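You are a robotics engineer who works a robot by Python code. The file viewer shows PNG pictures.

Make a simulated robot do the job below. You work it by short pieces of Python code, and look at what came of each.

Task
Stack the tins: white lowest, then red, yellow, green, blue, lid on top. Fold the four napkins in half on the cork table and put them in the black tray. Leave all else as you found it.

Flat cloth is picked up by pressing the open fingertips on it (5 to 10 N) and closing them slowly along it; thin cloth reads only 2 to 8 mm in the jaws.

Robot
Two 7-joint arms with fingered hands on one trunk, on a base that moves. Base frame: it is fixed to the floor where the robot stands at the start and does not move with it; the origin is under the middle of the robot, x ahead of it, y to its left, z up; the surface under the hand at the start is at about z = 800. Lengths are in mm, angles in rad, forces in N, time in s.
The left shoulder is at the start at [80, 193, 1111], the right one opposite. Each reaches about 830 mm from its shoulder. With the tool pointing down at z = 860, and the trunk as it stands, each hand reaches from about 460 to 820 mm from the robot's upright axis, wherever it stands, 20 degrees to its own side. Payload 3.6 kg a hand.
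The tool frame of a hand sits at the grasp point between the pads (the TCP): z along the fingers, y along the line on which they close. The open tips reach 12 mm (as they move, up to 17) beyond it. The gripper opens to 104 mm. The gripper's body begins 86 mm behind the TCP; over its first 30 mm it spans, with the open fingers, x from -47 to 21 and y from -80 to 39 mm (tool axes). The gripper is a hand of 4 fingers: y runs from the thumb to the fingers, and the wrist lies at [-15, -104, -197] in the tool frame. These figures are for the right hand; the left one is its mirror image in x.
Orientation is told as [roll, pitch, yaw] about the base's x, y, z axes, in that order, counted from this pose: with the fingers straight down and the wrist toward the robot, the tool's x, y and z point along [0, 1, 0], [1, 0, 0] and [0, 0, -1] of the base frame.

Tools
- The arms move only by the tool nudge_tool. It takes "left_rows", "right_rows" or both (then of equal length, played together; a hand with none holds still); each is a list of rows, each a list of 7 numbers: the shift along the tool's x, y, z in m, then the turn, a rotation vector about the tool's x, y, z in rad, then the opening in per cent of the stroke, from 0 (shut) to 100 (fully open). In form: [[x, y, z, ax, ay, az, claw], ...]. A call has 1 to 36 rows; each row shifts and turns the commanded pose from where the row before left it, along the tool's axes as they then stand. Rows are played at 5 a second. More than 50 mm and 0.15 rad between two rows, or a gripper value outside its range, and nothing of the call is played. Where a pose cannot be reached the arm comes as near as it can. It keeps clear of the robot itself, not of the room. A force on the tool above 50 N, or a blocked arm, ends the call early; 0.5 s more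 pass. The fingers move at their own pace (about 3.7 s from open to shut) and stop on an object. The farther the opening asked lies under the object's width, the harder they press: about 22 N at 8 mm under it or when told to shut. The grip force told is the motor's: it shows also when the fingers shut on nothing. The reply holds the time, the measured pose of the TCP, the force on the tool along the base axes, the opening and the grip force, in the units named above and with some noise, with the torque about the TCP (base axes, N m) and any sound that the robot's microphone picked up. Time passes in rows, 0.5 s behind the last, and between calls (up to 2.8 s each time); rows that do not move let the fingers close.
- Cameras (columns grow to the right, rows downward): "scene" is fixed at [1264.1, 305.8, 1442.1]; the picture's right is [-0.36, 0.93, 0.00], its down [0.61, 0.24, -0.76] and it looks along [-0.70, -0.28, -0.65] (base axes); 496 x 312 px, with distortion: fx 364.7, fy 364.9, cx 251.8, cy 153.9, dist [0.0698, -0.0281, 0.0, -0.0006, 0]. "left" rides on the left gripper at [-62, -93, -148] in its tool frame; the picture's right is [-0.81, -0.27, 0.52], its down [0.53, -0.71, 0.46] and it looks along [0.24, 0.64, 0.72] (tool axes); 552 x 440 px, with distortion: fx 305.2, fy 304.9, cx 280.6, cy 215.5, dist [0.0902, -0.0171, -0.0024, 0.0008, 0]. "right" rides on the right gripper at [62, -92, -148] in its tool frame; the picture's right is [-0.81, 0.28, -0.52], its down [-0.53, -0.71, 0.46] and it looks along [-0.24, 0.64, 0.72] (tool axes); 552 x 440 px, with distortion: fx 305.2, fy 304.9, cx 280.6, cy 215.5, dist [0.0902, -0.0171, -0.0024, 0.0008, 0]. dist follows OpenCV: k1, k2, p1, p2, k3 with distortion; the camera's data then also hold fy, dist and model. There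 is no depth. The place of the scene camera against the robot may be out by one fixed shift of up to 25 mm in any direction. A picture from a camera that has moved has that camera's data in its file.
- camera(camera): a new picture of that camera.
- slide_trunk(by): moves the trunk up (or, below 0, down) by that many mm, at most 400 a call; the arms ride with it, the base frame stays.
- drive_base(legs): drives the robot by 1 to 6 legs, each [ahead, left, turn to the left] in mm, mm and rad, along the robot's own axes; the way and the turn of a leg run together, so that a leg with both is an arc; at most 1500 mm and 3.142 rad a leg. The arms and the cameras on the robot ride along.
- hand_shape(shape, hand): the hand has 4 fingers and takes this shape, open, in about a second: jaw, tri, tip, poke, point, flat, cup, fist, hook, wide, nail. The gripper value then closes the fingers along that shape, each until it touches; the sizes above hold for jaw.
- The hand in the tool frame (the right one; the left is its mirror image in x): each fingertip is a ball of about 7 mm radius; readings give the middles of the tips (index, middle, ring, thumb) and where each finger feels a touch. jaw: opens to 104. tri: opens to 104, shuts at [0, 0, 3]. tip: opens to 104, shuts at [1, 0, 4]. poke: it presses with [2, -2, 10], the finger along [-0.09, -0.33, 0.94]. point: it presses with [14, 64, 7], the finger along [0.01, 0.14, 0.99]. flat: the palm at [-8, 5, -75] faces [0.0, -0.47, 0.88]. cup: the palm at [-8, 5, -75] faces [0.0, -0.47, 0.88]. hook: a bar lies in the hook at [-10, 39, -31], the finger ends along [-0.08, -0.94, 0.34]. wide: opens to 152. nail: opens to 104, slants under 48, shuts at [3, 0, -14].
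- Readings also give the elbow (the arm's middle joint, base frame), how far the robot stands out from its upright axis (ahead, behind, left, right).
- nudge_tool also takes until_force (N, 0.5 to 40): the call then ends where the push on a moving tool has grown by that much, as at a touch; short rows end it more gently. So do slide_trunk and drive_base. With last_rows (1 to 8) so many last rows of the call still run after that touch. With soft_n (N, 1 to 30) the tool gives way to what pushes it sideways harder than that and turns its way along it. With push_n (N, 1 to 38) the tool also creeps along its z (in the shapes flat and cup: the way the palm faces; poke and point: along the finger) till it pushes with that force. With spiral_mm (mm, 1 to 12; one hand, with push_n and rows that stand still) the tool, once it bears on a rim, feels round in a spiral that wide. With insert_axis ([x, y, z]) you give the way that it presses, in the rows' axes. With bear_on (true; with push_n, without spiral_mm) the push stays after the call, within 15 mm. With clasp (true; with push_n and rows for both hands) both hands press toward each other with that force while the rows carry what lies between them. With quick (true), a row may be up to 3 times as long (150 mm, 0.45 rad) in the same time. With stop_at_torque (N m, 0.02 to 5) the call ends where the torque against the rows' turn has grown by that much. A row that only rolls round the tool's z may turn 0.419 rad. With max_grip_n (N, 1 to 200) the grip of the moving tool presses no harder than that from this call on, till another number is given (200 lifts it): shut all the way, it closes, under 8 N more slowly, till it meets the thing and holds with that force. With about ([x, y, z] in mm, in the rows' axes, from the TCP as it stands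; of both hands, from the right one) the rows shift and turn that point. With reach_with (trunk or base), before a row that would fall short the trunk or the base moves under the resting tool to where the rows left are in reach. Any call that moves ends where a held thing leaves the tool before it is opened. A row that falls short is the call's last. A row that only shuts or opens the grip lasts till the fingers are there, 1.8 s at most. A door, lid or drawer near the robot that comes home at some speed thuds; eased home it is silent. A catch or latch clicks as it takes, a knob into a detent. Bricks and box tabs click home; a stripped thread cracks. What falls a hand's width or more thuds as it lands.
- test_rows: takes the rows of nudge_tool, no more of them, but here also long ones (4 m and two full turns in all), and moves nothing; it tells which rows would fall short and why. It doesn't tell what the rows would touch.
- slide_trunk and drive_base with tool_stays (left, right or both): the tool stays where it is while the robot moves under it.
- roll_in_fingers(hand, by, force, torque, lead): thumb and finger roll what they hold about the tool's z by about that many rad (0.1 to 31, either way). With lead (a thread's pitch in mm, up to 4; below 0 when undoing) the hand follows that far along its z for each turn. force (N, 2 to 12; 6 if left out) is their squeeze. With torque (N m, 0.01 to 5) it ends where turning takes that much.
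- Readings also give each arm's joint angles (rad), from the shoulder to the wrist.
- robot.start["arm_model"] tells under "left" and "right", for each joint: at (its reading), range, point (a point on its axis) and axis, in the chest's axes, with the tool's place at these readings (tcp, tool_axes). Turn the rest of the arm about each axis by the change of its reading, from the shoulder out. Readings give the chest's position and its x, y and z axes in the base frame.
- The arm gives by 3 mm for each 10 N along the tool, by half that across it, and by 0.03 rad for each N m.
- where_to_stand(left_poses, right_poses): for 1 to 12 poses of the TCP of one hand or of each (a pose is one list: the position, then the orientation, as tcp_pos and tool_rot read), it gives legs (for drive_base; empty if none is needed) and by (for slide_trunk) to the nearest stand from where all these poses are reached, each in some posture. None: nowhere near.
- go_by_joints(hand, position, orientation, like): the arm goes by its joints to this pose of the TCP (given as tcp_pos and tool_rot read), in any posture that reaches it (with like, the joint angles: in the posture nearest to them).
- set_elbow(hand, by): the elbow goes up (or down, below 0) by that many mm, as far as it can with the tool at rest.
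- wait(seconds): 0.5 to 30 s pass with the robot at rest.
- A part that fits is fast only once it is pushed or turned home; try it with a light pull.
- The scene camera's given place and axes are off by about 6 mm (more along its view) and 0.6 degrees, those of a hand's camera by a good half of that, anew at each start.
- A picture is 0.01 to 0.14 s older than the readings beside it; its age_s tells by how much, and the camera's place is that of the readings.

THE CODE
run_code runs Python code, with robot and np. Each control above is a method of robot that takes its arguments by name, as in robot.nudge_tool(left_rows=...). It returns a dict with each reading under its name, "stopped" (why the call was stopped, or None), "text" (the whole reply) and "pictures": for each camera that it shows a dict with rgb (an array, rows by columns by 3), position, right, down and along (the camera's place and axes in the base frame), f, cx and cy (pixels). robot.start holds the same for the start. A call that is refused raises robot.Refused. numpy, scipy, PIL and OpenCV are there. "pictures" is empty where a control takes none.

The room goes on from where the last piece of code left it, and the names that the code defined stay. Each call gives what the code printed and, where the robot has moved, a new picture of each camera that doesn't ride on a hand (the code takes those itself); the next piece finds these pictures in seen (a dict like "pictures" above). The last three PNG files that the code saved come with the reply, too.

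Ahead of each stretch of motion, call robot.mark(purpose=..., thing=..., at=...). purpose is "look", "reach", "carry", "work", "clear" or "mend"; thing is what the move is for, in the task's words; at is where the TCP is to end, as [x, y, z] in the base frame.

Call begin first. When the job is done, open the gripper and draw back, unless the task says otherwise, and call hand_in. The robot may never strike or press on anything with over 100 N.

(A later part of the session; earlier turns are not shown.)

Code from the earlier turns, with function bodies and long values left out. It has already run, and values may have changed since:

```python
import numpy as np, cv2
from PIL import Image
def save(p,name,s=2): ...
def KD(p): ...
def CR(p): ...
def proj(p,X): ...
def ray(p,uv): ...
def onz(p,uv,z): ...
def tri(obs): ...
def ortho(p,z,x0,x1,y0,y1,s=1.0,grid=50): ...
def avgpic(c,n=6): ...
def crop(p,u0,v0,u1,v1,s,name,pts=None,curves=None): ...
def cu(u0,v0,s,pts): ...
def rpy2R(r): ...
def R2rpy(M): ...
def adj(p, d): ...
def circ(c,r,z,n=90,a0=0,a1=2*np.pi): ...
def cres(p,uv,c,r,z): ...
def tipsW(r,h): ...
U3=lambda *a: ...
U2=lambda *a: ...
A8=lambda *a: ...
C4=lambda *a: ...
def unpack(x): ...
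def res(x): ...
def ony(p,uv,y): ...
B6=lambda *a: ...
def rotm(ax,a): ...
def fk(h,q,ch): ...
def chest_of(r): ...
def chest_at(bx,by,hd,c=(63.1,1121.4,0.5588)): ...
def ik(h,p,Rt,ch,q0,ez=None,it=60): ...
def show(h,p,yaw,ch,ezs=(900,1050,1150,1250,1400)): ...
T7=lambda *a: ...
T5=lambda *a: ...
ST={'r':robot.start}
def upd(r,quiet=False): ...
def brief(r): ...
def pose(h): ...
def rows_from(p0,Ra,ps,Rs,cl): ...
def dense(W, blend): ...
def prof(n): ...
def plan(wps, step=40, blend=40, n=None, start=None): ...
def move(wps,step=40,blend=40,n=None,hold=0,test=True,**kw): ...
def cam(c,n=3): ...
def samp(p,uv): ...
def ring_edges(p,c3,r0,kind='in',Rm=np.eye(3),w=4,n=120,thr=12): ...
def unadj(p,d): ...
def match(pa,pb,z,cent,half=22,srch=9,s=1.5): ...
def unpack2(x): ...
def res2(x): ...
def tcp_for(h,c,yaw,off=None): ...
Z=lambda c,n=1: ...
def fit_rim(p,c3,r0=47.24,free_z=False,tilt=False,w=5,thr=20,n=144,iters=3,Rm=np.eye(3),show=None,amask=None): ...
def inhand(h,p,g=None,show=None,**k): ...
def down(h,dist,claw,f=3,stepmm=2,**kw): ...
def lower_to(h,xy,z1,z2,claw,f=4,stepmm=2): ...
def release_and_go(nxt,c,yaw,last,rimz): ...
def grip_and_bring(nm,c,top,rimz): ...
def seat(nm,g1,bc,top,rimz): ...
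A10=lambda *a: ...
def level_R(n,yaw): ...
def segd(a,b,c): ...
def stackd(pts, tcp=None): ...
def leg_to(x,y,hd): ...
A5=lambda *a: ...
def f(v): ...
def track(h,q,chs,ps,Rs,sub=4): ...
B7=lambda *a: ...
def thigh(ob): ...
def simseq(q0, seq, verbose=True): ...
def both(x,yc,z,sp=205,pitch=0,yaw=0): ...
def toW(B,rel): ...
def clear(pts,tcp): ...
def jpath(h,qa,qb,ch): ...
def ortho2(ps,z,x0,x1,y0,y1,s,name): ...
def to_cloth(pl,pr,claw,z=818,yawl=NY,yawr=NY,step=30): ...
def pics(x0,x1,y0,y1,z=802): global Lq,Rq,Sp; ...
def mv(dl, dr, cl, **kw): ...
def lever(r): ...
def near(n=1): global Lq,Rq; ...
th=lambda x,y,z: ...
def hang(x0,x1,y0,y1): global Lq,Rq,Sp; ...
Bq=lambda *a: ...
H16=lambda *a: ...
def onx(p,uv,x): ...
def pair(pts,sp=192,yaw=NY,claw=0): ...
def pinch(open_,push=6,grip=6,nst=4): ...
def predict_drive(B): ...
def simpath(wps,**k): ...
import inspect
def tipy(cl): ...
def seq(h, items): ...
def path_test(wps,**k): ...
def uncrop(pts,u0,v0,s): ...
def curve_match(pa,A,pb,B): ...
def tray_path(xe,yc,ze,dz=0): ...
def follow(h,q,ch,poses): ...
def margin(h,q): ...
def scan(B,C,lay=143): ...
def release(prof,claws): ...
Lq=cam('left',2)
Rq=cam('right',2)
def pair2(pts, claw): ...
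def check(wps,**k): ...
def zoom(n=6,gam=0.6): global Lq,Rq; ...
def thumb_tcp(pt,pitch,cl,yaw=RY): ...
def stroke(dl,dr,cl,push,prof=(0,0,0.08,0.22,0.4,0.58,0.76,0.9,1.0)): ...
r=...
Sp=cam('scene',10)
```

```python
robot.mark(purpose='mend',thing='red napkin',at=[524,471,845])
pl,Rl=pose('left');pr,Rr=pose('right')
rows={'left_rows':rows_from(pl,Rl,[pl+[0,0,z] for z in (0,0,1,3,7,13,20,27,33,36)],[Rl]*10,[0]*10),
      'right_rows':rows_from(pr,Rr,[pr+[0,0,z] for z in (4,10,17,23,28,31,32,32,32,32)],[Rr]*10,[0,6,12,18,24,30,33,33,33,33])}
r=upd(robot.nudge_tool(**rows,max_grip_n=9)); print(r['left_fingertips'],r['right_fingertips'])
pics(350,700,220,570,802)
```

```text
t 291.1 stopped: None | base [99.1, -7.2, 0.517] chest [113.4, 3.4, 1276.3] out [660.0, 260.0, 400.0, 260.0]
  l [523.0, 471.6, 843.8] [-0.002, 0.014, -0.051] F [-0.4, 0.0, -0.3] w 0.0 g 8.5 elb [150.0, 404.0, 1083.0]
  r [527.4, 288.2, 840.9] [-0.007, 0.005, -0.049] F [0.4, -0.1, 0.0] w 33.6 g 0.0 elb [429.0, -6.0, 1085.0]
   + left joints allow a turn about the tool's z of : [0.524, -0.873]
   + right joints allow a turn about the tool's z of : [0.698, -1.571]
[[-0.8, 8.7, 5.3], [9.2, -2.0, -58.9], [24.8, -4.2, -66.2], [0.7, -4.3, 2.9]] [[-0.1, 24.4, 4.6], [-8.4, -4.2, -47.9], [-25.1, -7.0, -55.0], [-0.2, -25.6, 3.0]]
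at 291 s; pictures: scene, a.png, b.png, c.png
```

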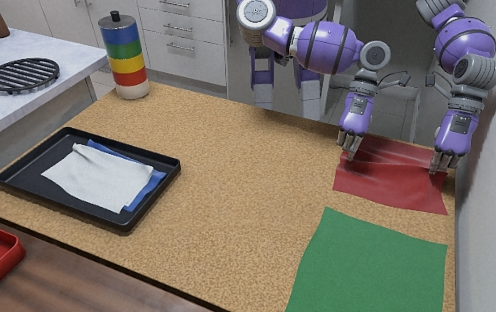

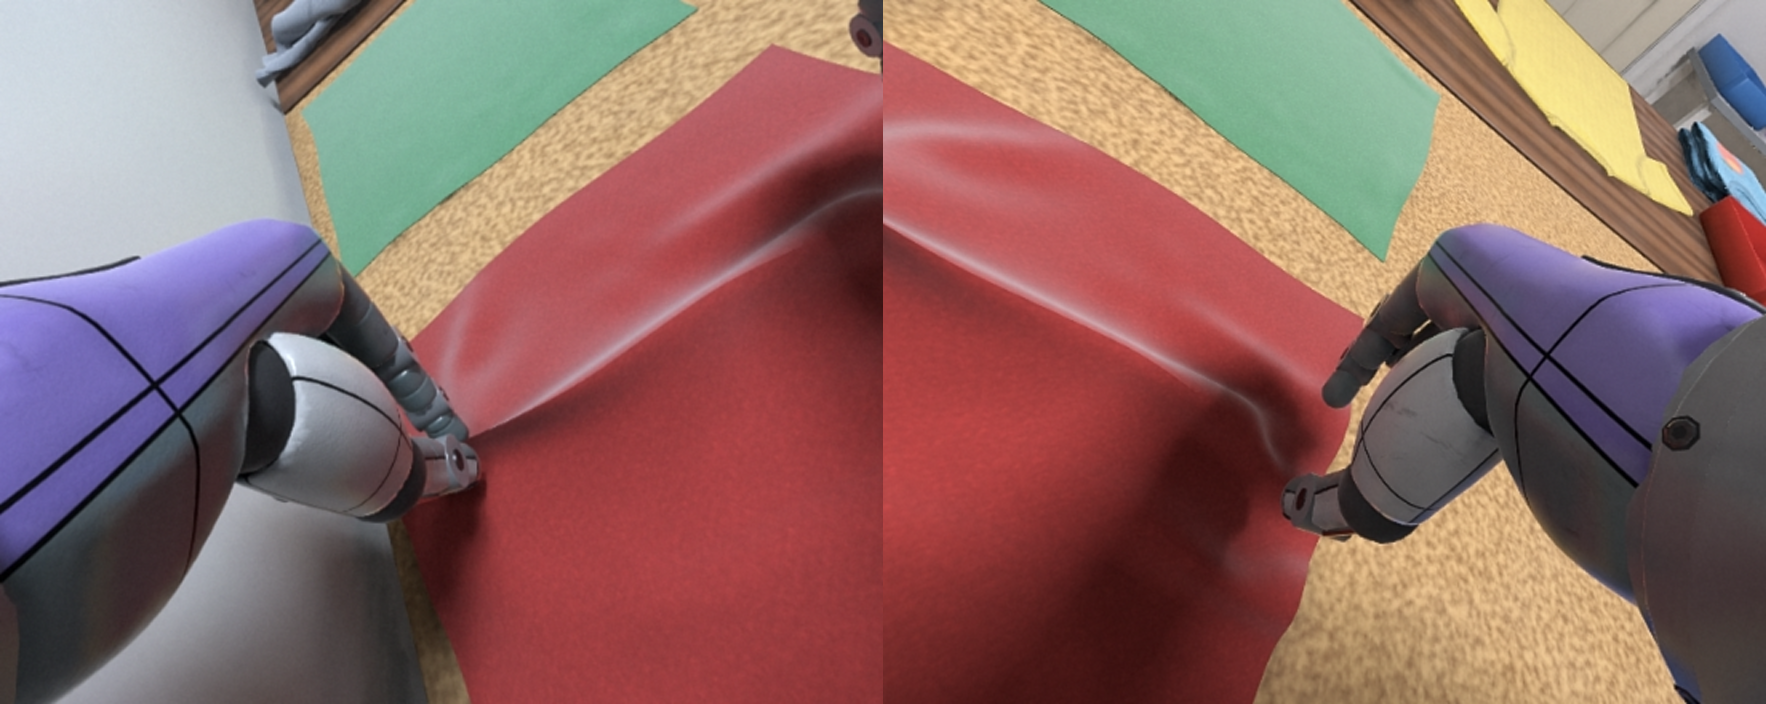

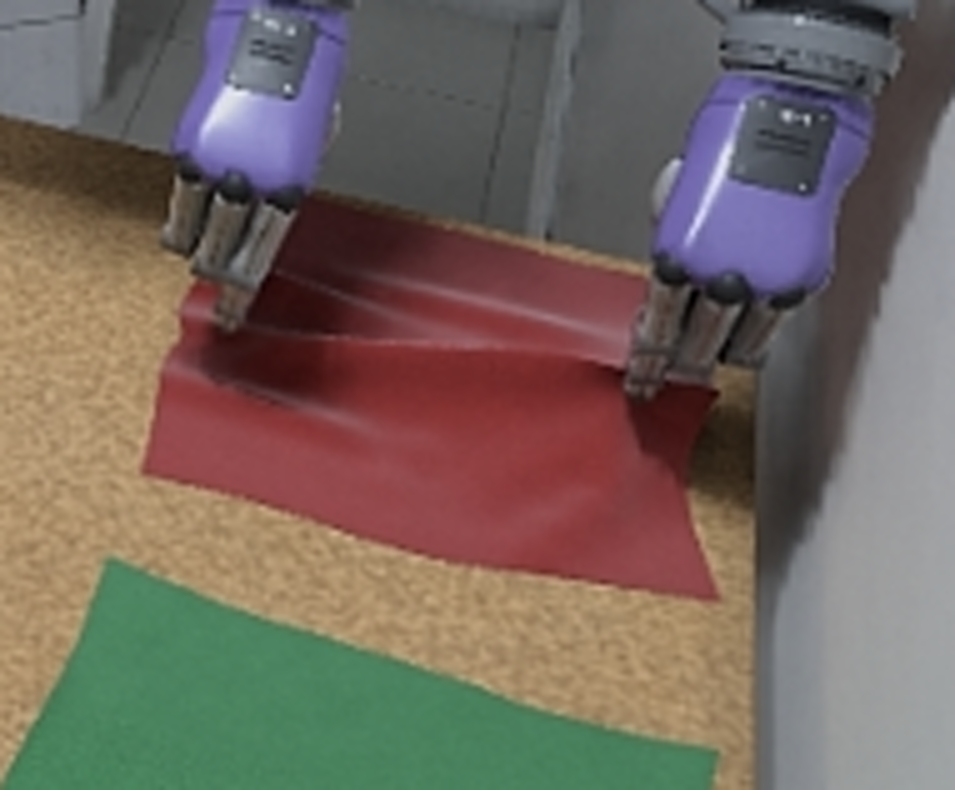

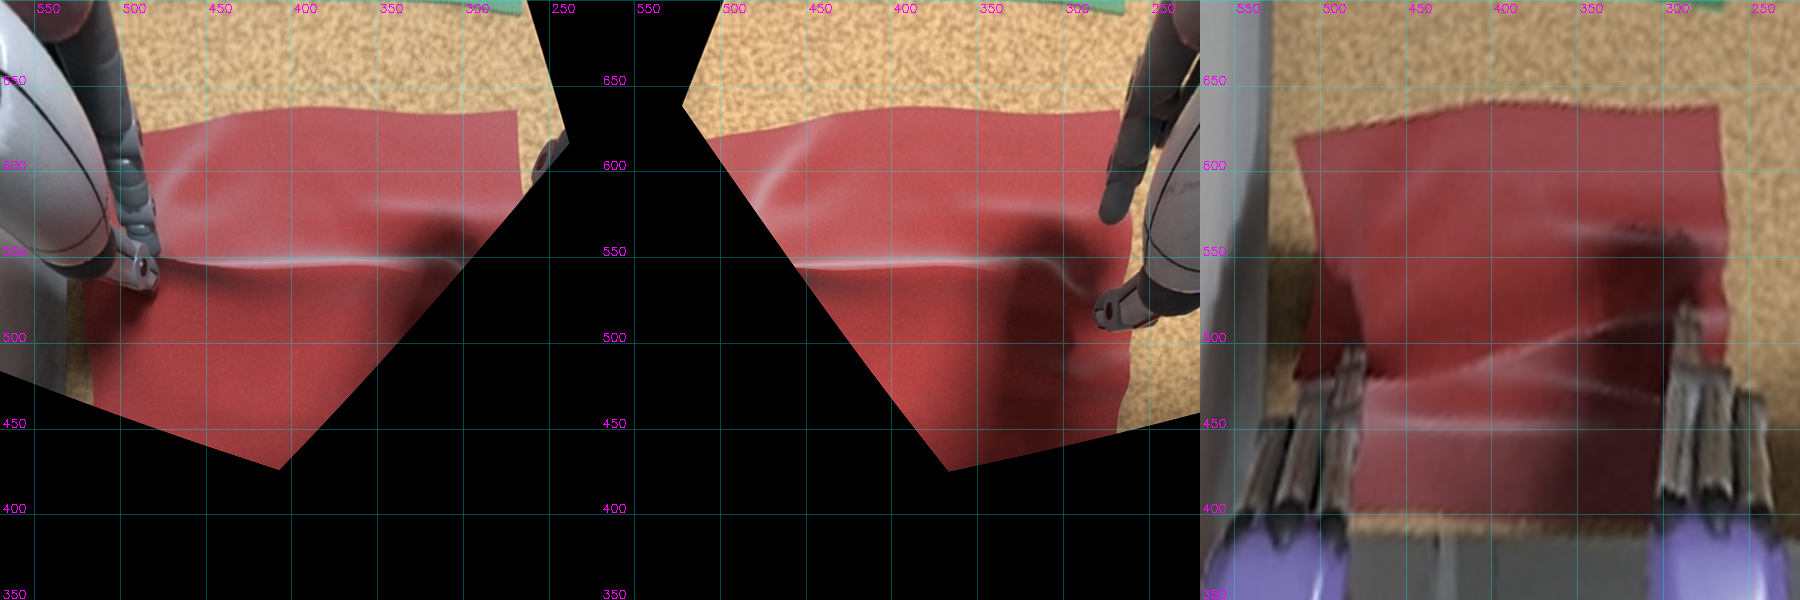

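```python
pl,Rl=pose('left')
wa={'left':[(pl+[0,0,16],[0,0.005,-0.06],0)],'right':[((534,304,838),[0,0,-0.01],28),((534,305,815),[0,0,0.0],27)]}
check(wa,n=6,blend=10)
robot.mark(purpose='mend',thing='red napkin',at=[534,305,815])
r=move(wa,n=6,blend=10); print(r['left_fingertips'],r['right_fingertips'])
pics(350,700,220,570,802); near(2)
```

```text
6 rows; spacing 169..180 every row is in reach
left end elbow [ 145.  409. 1087.] stack clearance 665 elbow ymax 409 err 0.0
right end elbow [ 416.   10. 1084.] stack clearance 291 elbow ymax 10 err 0.0
t 292.6 stopped: None | base [99.1, -7.2, 0.517] chest [113.2, 3.3, 1276.5] out [660.0, 260.0, 410.0, 260.0]
  l [522.9, 472.0, 859.4] [0.0, 0.007, -0.059] F [-0.1, 0.1, -0.2] w 0.0 g 9.0 elb [145.0, 408.0, 1087.0]
  r [533.7, 304.9, 814.5] [0.004, 0.002, 0.0] F [0.3, 0.0, 0.2] w 27.3 g 0.0 elb [423.0, 12.0, 1095.0]
   + left joints allow a turn about the tool's z of : [0.524, -1.222]
   + right joints allow a turn about the tool's z of : [0.524, -1.396]
[[-0.8, 8.7, 5.3], [9.2, -2.0, -58.9], [24.8, -4.2, -66.2], [0.7, -4.3, 2.9]] [[-0.7, 20.4, 3.3], [-9.9, -4.0, -48.8], [-25.1, -7.0, -55.0], [-0.5, -21.9, 2.7]]
at 293 s; pictures: scene, b.png, c.png, a.png
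```

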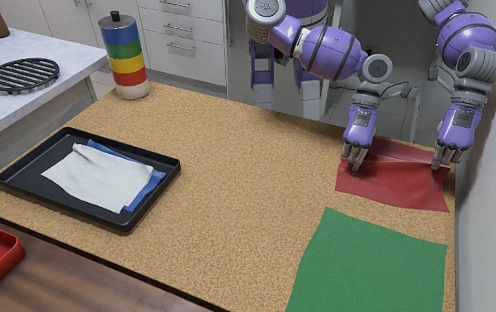

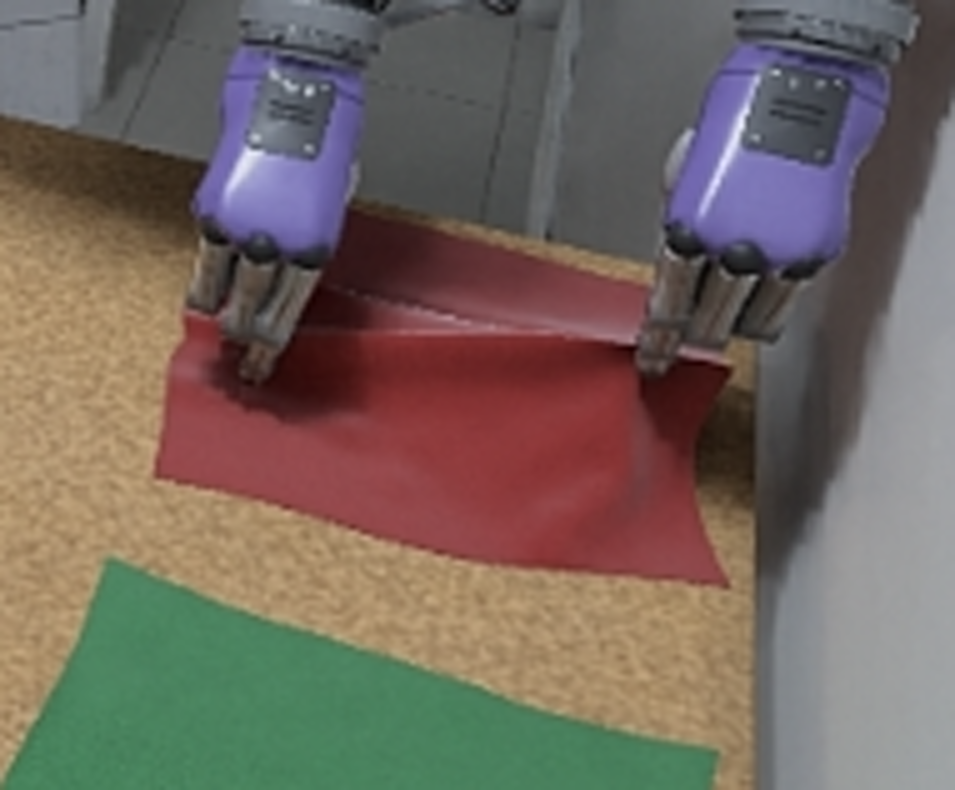

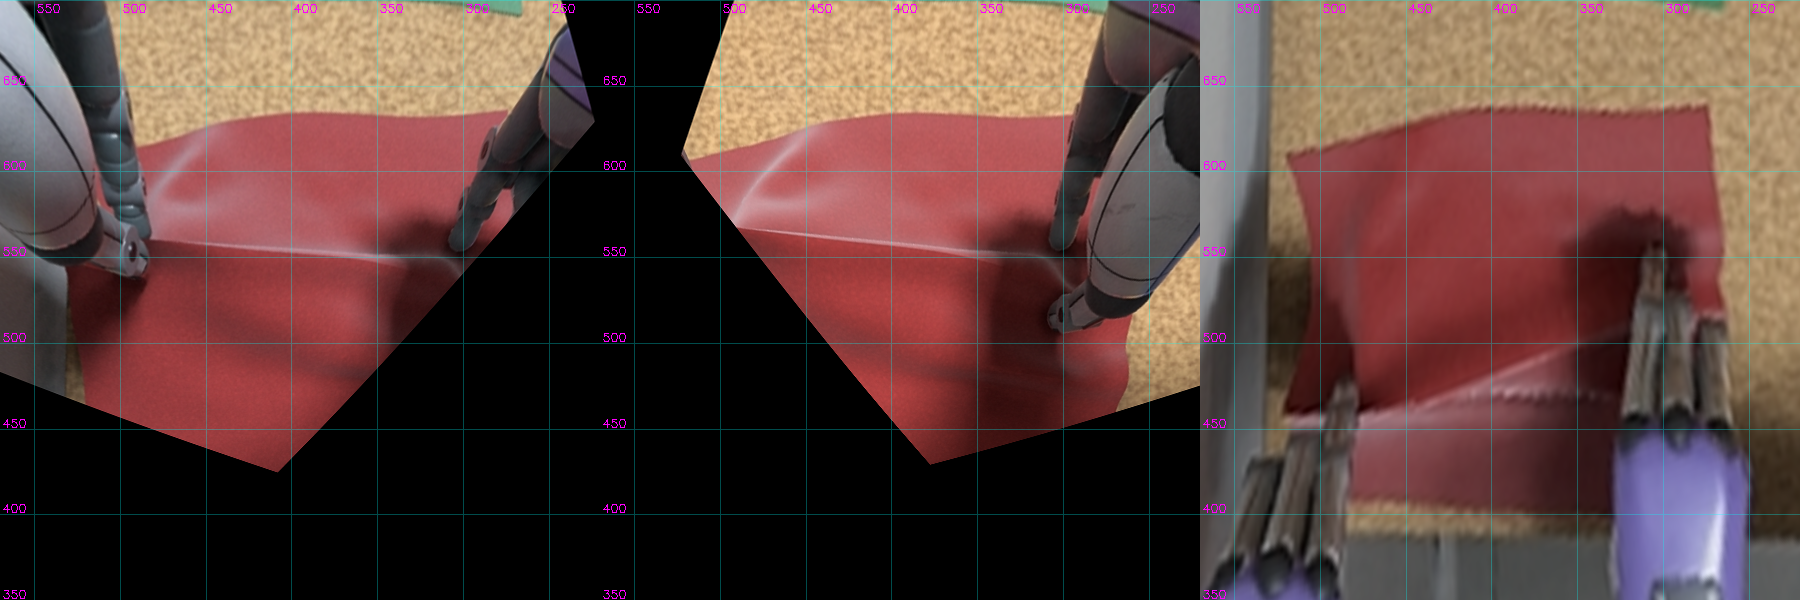

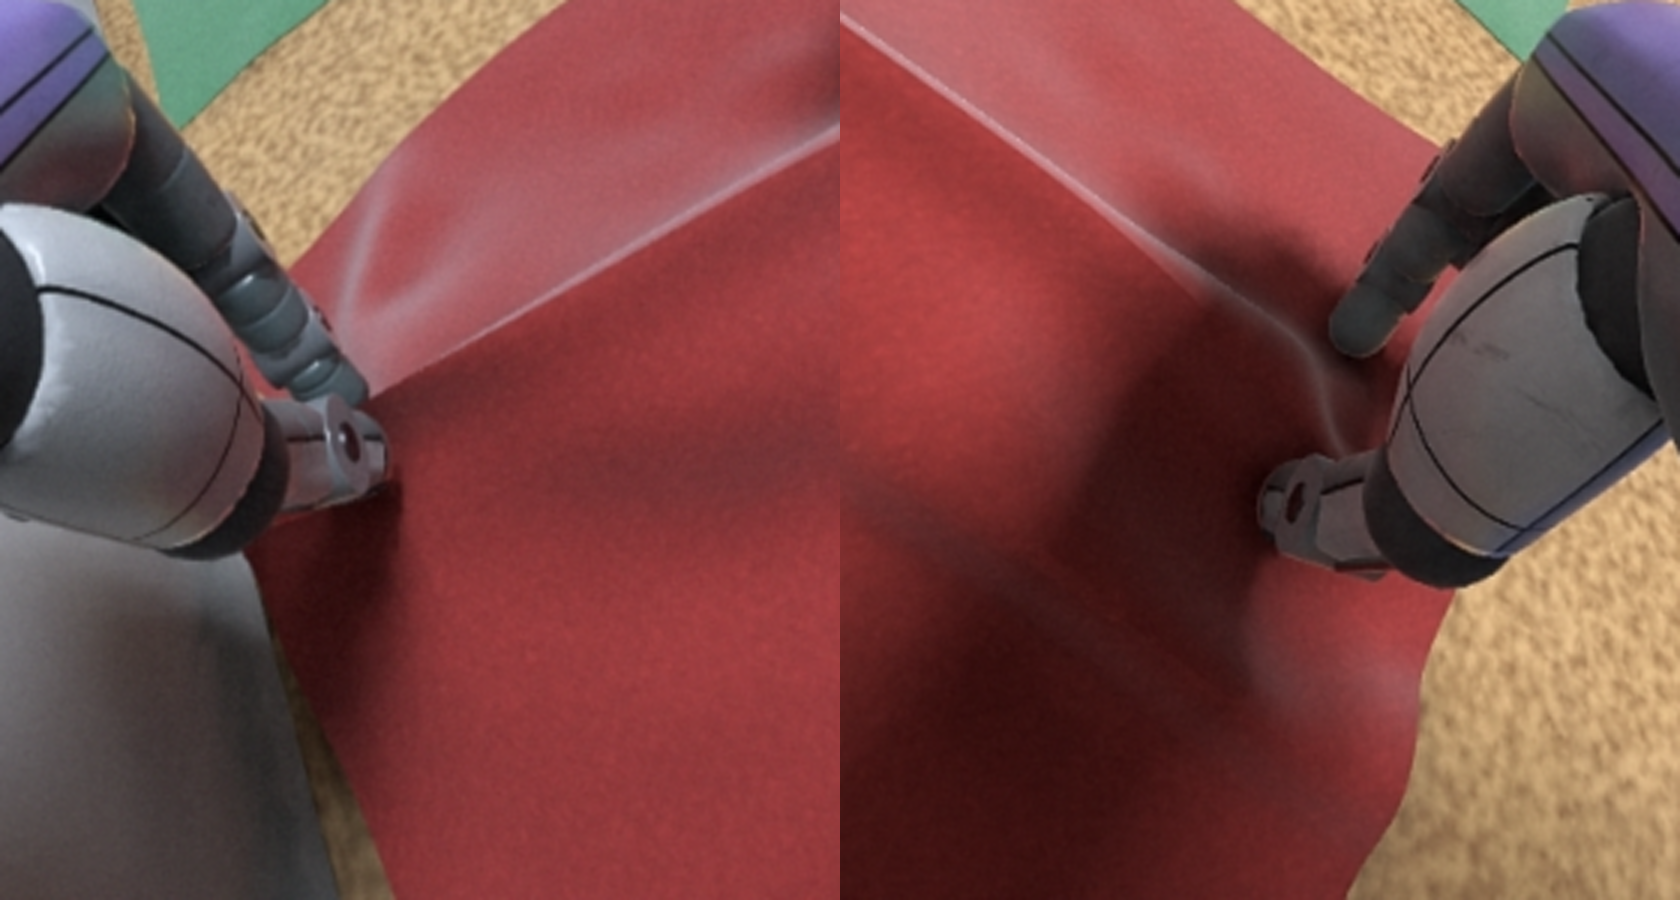

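```python
pr,Rr=pose('right'); pl,Rl=pose('left')
# would the hands fit side by side at this spacing?
wt={'left':[((523,472,900),[0,0,-0.06],0)],'right':[((523,308,900),[0,0,0.0],27)]}; check(wt,n=6,blend=5)
rows=rows_from(pr,Rr,[pr+[0,5,-0.5],pr+[0,9,-1],pr+[0,9,-1]],[Rr]*3,[27,22,0])
r=upd(robot.nudge_tool(right_rows=rows,max_grip_n=9)); print(r['right_fingertips'])
zoom(4,0.55)
```

```text
6 rows; spacing 164..172 every row is in reach
left end elbow [ 140.  420. 1098.] stack clearance 666 elbow ymax 420 err 0.0
right end elbow [ 449.    6. 1123.] stack clearance 299 elbow ymax 11 err 0.0
t 294.0 stopped: None | base [99.1, -7.2, 0.517] chest [113.3, 3.3, 1276.5] out [660.0, 260.0, 410.0, 260.0]
  l [522.9, 471.9, 859.2] [0.0, 0.007, -0.059] F [-0.1, 0.1, -0.3] w 0.0 g 9.4 elb [146.0, 408.0, 1087.0]
  r [533.4, 313.9, 813.3] [0.004, 0.002, 0.0] F [0.1, -0.3, -0.3] w 14.3 g 9.2 elb [416.0, 22.0, 1097.0]
   + right joints allow a turn about the tool's z of : [0.349, -1.396]
[[1.8, 6.9, 1.8], [-8.6, -3.8, -54.4], [-25.4, -7.7, -61.4], [0.8, -6.1, 1.3]]
at 294 s; pictures: scene, a.png
```

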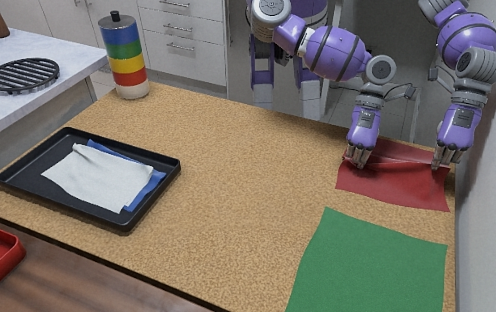

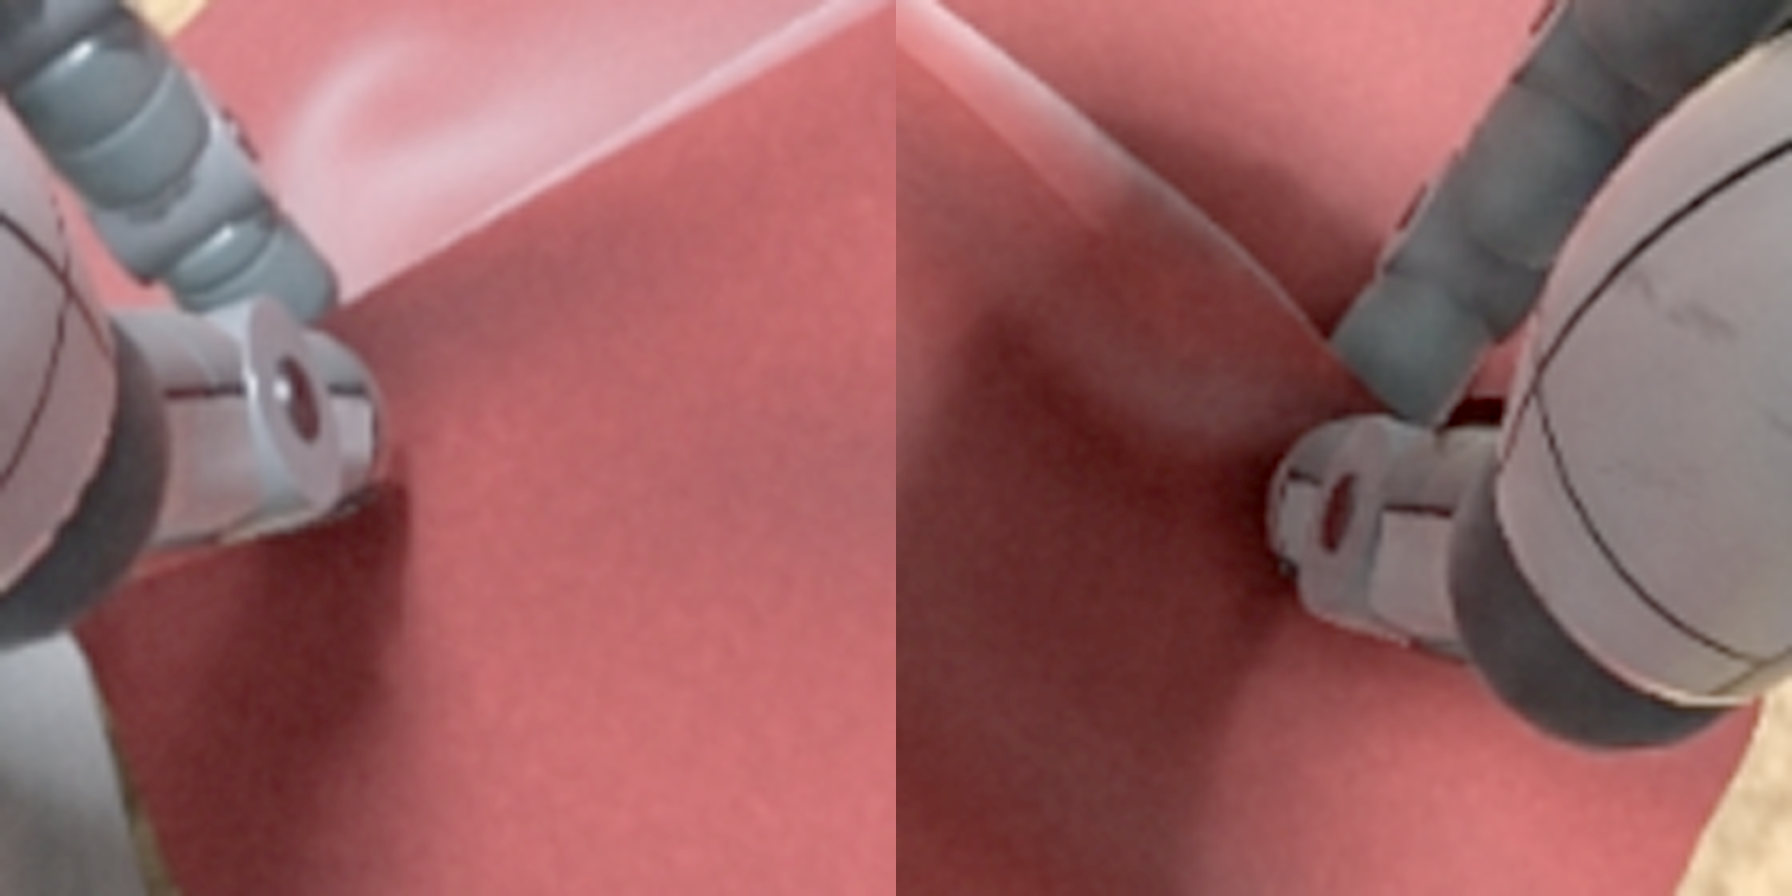

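```python
def pair3(pts,sp,claw=0,splay=0.03):
    o={'left':[],'right':[]}
    for p in pts:
        c=np.array(p[:3],float); yw=p[3]; pt=p[4] if len(p)>4 else 0; v=np.array([-np.sin(yw),np.cos(yw),0])*sp/2
        o['left'].append((c+v,[0,pt,yw-splay],claw)); o['right'].append((c-v,[0,pt,yw+splay],claw))
    return o
def rel(a,l,z,dy=-0.035,pt=0):
    bx,by,bh=ST['r']['robot x, y, heading']; return (bx+a*np.cos(bh)-l*np.sin(bh),by+a*np.sin(bh)+l*np.cos(bh),z,bh+dy,pt)
def rigid_rows(cpath,sp,n,splay=0.03,claw=0,blend=25):
    # centre path (x,y,z,yaw[,pitch]); the two hands keep their spacing all along
    pl,Rl=pose('left');pr,Rr=pose('right'); c0=(pl+pr)/2; d=pl-pr
    y0=np.arctan2(-d[0],d[1]); tilt0=np.arcsin(d[2]/np.linalg.norm(d)); sp0=np.linalg.norm(d)
    W=np.array([np.r_[c0,0,0,y0,0]]+[np.r_[p[:3],0,(p[4] if len(p)>4 else 0),p[3],0] for p in cpath],float)
    D,s=dense(W,blend); ss=prof(n)*s[-1]; X=np.array([np.interp(ss,s,D[:,k]) for k in range(7)]).T
    el=R2rpy(Rl)-[0,0,y0]; er=R2rpy(Rr)-[0,0,y0]; out={'left':([],[]),'right':([],[])}
    for x,si in zip(X,ss):
        k=max(0,1-si/45); t=tilt0*k; v=np.array([-np.sin(x[5])*np.cos(t),np.cos(x[5])*np.cos(t),np.sin(t)])*(sp+(sp0-sp)*max(0,1-si/12))/2
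        for h,sg,e in (('left',1,el),('right',-1,er)):
            out[h][0].append(x[:3]+sg*v); out[h][1].append(rpy2R(np.array([0,x[4],x[5]])+e*k+np.array([0,0,-sg*splay])*(1-k)))
    return {h+'_rows':rows_from(*pose(h),*out[h],[claw]*n) for h in out},out
def sim_rows(out):
    r=ST['r']; ch=chest_of(r)
    for h in out:
        q=np.array(r[h+'_joint angles']); cm=1e9;ym=-1e9;em=0
        for p,R in zip(*out[h]):
            q,e,pts=ik(h,p,R,ch,q,it=25); cm=min(cm,clear(pts,p)); ym=max(ym,pts[3][1]); em=max(em,e)
        print(h,'end',p.round(),'elbow',pts[3].round(),'stack clearance %.0f elbow ymax %.0f err %.1f'%(cm,ym,em))
def go(cpath,sp,n,run=True,**k):
    rows,out=rigid_rows(cpath,sp,n,**k); t=robot.test_rows(**rows)['text']; sim_rows(out)
    print('max step %.0f'%max(1000*np.linalg.norm(a[:3]) for h in rows for a in rows[h]),t.split('\n')[0])
    if 'every row' not in t: print(t); raise RuntimeError
    if run: return upd(robot.nudge_tool(**rows))
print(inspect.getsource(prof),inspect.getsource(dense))
cp=[(528,391,885,0.02),(526,385,965,0.05),(515,300,980,0.25),rel(450,-20,980)]
robot.mark(purpose='work',thing='red napkin',at=[462,270,980])
r=go(cp,163.5,20); print(r['left_fingertips'],r['right_fingertips'])
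hang(400,650,50,400)
```

```text
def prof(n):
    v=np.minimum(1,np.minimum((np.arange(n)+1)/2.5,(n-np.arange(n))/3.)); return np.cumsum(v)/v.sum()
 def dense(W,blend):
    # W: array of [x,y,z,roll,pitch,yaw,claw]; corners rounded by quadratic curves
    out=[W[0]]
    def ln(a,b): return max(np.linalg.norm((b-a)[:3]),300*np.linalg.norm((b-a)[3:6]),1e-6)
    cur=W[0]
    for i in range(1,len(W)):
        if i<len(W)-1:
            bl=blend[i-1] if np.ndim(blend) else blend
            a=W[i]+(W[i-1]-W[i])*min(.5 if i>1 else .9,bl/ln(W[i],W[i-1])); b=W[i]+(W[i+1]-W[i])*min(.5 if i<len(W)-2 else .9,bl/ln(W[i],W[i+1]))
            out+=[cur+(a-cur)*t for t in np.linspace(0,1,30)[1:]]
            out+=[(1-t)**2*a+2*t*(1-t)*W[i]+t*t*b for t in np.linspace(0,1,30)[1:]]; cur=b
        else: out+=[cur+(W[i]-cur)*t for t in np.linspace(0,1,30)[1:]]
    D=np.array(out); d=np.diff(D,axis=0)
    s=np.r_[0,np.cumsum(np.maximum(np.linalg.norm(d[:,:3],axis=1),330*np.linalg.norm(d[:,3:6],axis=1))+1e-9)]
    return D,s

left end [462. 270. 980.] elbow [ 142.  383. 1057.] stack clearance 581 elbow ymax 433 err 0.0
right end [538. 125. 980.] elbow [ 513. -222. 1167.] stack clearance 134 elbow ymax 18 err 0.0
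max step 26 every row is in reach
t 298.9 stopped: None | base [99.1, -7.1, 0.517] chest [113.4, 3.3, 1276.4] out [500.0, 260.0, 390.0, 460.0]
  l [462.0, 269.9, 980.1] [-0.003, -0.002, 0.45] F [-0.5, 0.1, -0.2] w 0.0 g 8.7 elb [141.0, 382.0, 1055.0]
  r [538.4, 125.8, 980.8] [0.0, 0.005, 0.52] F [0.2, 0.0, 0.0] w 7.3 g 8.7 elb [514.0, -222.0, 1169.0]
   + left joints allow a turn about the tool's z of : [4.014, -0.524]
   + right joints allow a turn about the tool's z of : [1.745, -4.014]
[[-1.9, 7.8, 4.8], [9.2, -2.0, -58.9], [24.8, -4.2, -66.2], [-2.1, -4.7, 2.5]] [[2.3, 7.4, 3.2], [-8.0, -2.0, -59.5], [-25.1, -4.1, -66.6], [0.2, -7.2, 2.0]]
at 300 s; pictures: scene, a.png, b.png
```

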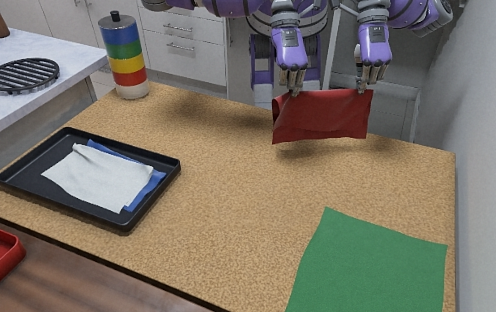

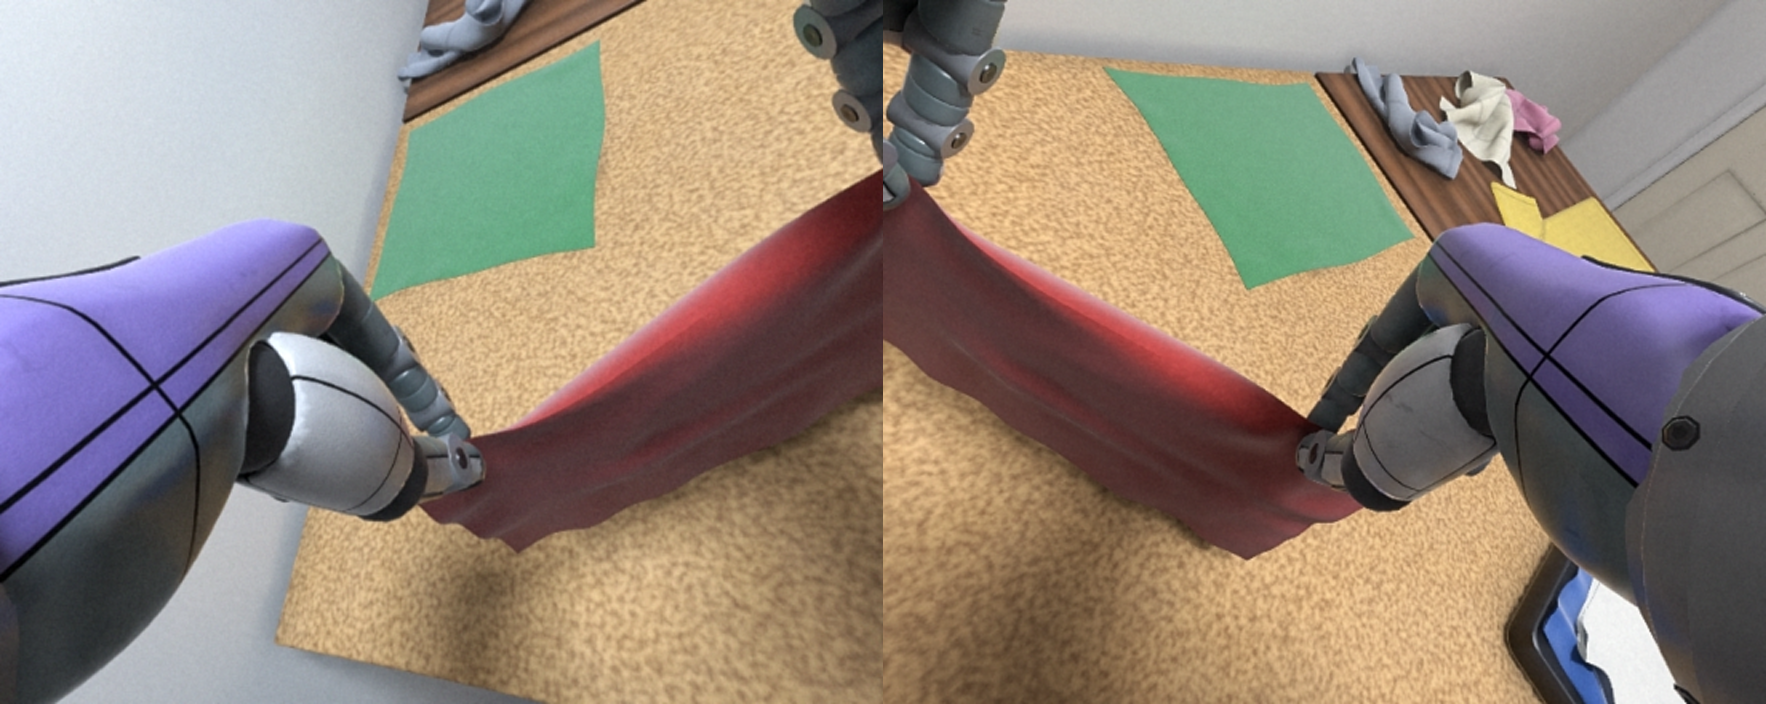

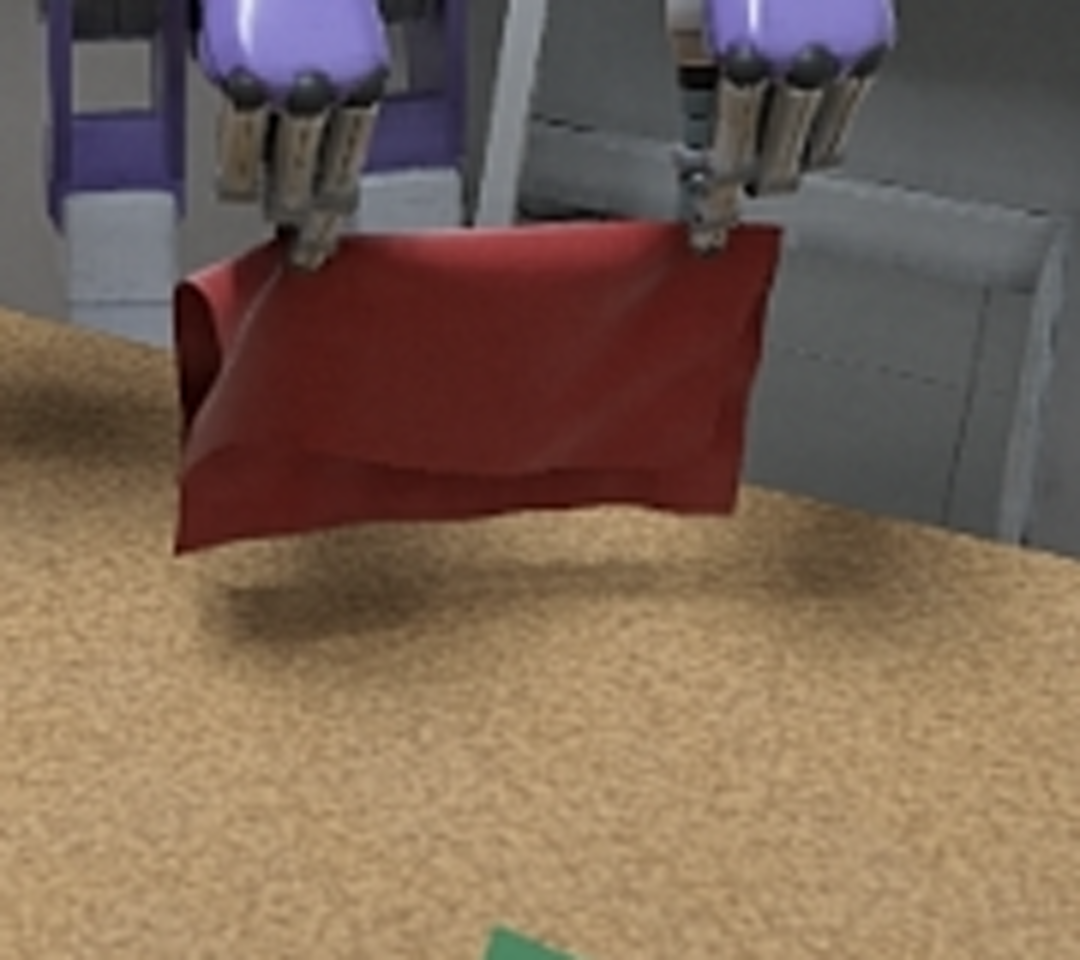

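```python
cp=[rel(453,-20,964),rel(482,-20,938),rel(585,-20,838),rel(612,-20,819)]
robot.mark(purpose='work',thing='red napkin',at=[603,350,819])
r=go(cp,163.5,18,blend=15)
def orth_rel(p,z,a0,a1,l0,l1,s,B=None,grid=50):
    bx,by,bh=ST['r']['robot x, y, heading'] if B is None else B
    Rz=rotm((0,0,1),-bh); q=dict(p); q['position']=Rz@(np.array(p['position'])-[bx,by,0])
    for k in ('right','down','along'): q[k]=Rz@np.array(p[k])
    return ortho(q,z,a0,a1,l0,l1,s,grid)
def pics_rel(a0,a1,l0,l1,z=803):
    global Lq,Rq,Sp
    Lq=cam('left');Rq=cam('right');Sp=cam('scene',6)
    Image.fromarray(np.concatenate([cv2.resize(p['rgb'],None,fx=1.6,fy=1.6,interpolation=cv2.INTER_CUBIC) for p in (Lq,Rq)],1)).save('a.png')
    uv=proj(Sp,np.array([rel(a,l,zz)[:3] for a in (a0,a1) for l in (l0,l1) for zz in (800,880)])); u0,v0=np.maximum(uv.min(0),0).astype(int); u1,v1=np.minimum(uv.max(0),[496,312]).astype(int)
    crop(Sp,u0,v0,u1,v1,max(2,int(1100/(u1-u0))),'b.png')
    Image.fromarray(np.concatenate([orth_rel(p,z,a0,a1,l0,l1,600/(l1-l0)) for p in (Lq,Rq,Sp)],1)).save('c.png')
pics_rel(420,680,-190,130)
```

```text
left end [603. 350. 819.] elbow [ 217.  328. 1063.] stack clearance 580 elbow ymax 381 err 0.0
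right end [679. 206. 819.] elbow [ 494. -111. 1116.] stack clearance 131 elbow ymax -111 err 0.0
max step 14 every row is in reach
t 304.1 stopped: None | base [99.0, -7.2, 0.517] chest [113.2, 3.2, 1276.5] out [660.0, 260.0, 310.0, 360.0]
  l [602.1, 350.8, 819.4] [-0.003, 0.0, 0.45] F [-0.2, -0.2, 0.2] w 0.0 g 9.0 elb [215.0, 329.0, 1062.0]
  r [680.2, 205.0, 819.7] [-0.002, -0.002, 0.51] F [0.1, -0.3, -0.1] w 6.6 g 9.2 elb [494.0, -111.0, 1117.0]
   + left joints allow a turn about the tool's z of : [0.873, -0.873]
   + right joints allow a turn about the tool's z of : [1.047, -0.524]
at 304 s; pictures: scene, a.png, b.png, c.png
```

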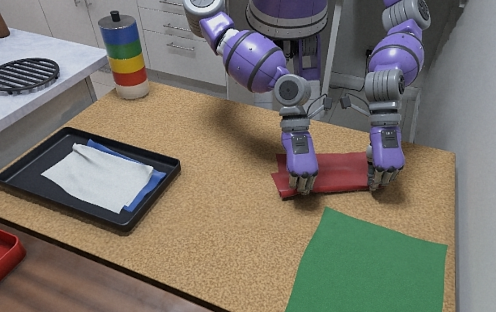

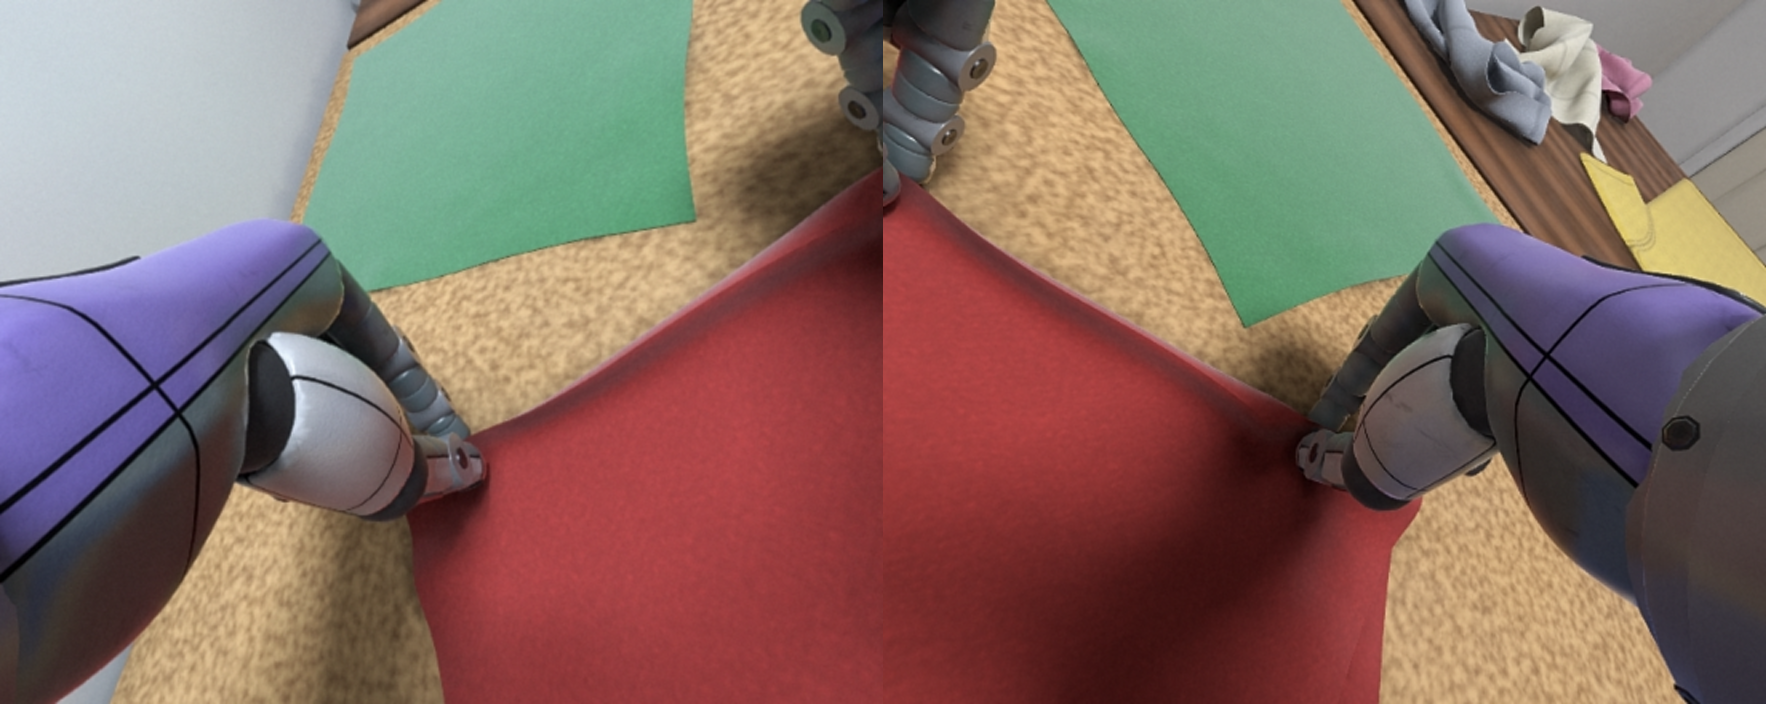

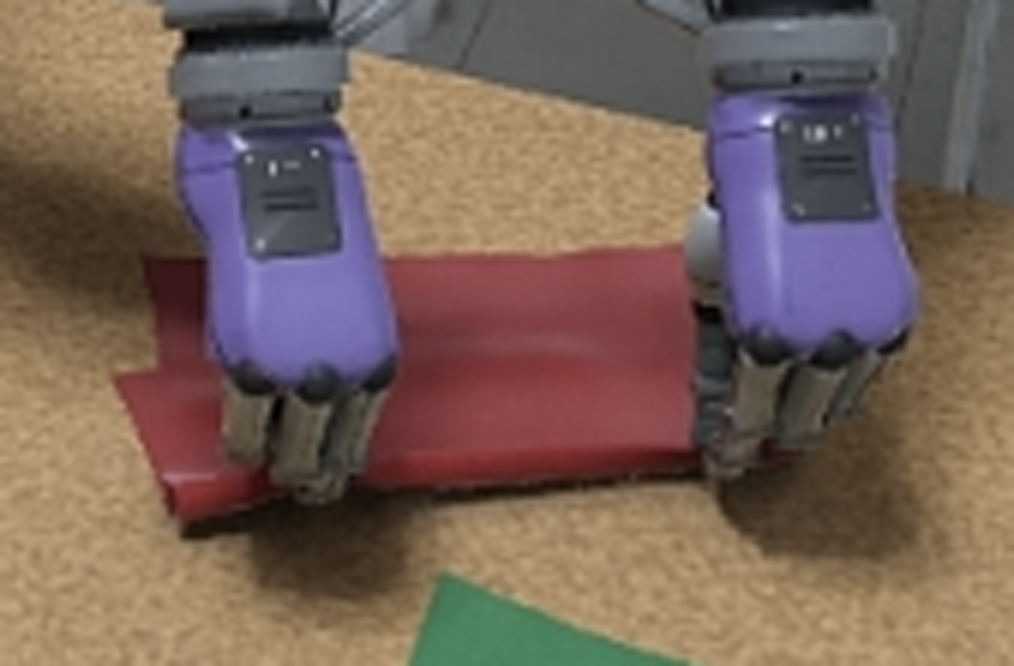

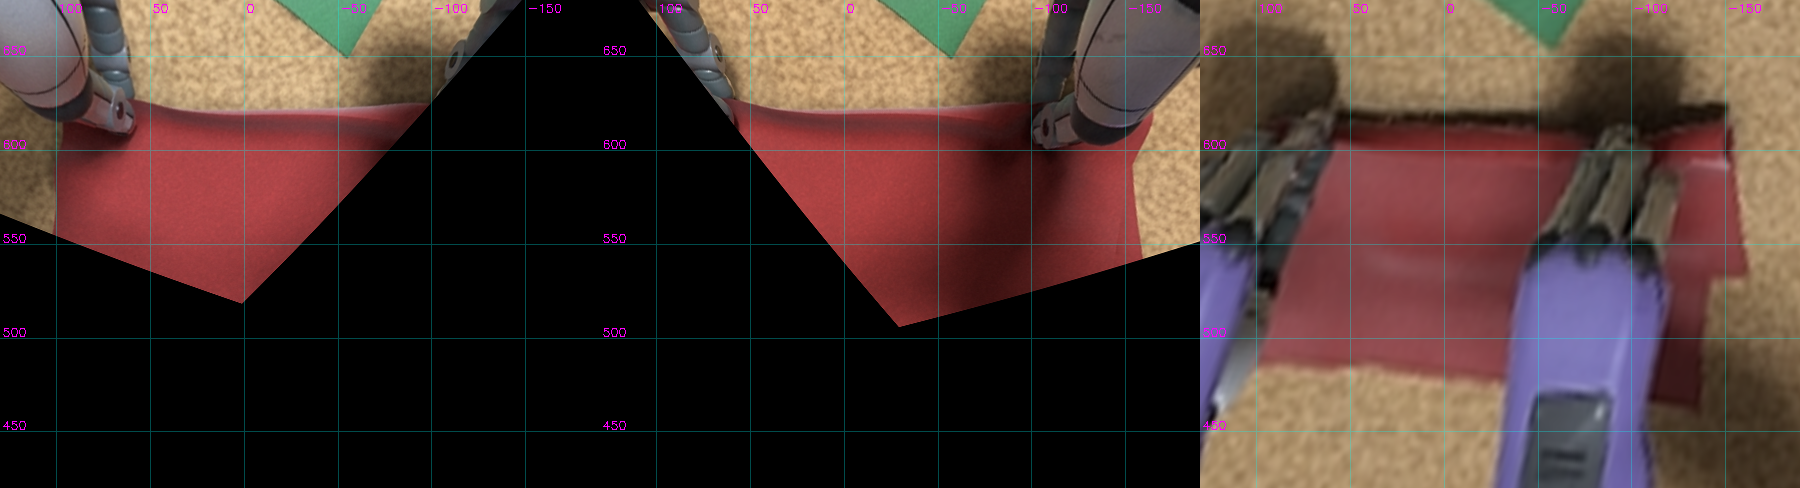

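```python
def relp(a,l,z): return np.array(rel(a,l,z)[:3])
HY=ST['r']['robot x, y, heading'][2]
def rows_rel(h,items):
    return rows_from(*pose(h),[relp(*i[:3]) for i in items],[rpy2R([0,i[4] if len(i)>4 else 0,HY+(i[5] if len(i)>5 else 0)]) for i in items],[i[3] for i in items])
def torel(p):
    bx,by,bh=ST['r']['robot x, y, heading']; return rotm((0,0,1),-bh)@(np.array(p)-[bx,by,0])
print(torel(pose('left')[0]),torel(pose('right')[0]))
robot.mark(purpose='clear',thing='red napkin',at=[float(v) for v in relp(610,66,836)])
L=[(614.5,62.5,819.4,7,0,-.065),(614.5,62.5,819.4,14,0,-.065),(614.5,62.5,821,20,0,-.06),(614.5,63,826,26,0,-.05),(614,64,832,31,0,-.04),(612,65,836,33,0,-.03),(611,66,837,33,0,-.02),(610,66,837,33,0,-.02),(610,66,837,33,0,-.02)]
Rw=[(610,-103,819.7,7,0,-.005),(610,-103,819.7,14,0,-.005),(610,-103,821,20,0,0),(610,-103.5,826,26,0,0),(609,-107,832,31,0,0),(607,-112,836,36,0,0),(604,-117,837,41,0,0),(602,-120,837,46,0,0),(601,-121,837,48,0,0)]
r=upd(robot.nudge_tool(left_rows=rows_rel('left',L),right_rows=rows_rel('right',Rw)))
pics_rel(420,680,-190,130)
```

```text
[614.298  62.542 819.4  ] [ 610.126 -102.806  819.7  ]
t 306.7 stopped: None | base [99.1, -7.1, 0.517] chest [113.3, 3.2, 1276.5] out [660.0, 260.0, 320.0, 380.0]
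  l [596.7, 352.0, 836.7] [0.005, -0.002, 0.496] F [-0.1, -0.1, -0.2] w 35.0 g 0.1 elb [210.0, 334.0, 1061.0]
  r [681.4, 185.1, 837.7] [-0.002, -0.003, 0.518] F [-0.1, 0.2, 0.0] w 49.0 g 0.0 elb [501.0, -137.0, 1124.0]
   + left joints allow a turn about the tool's z of : [1.047, -1.047]
   + right joints allow a turn about the tool's z of : [1.222, -0.524]
at 307 s; pictures: scene, a.png, b.png, c.png
```

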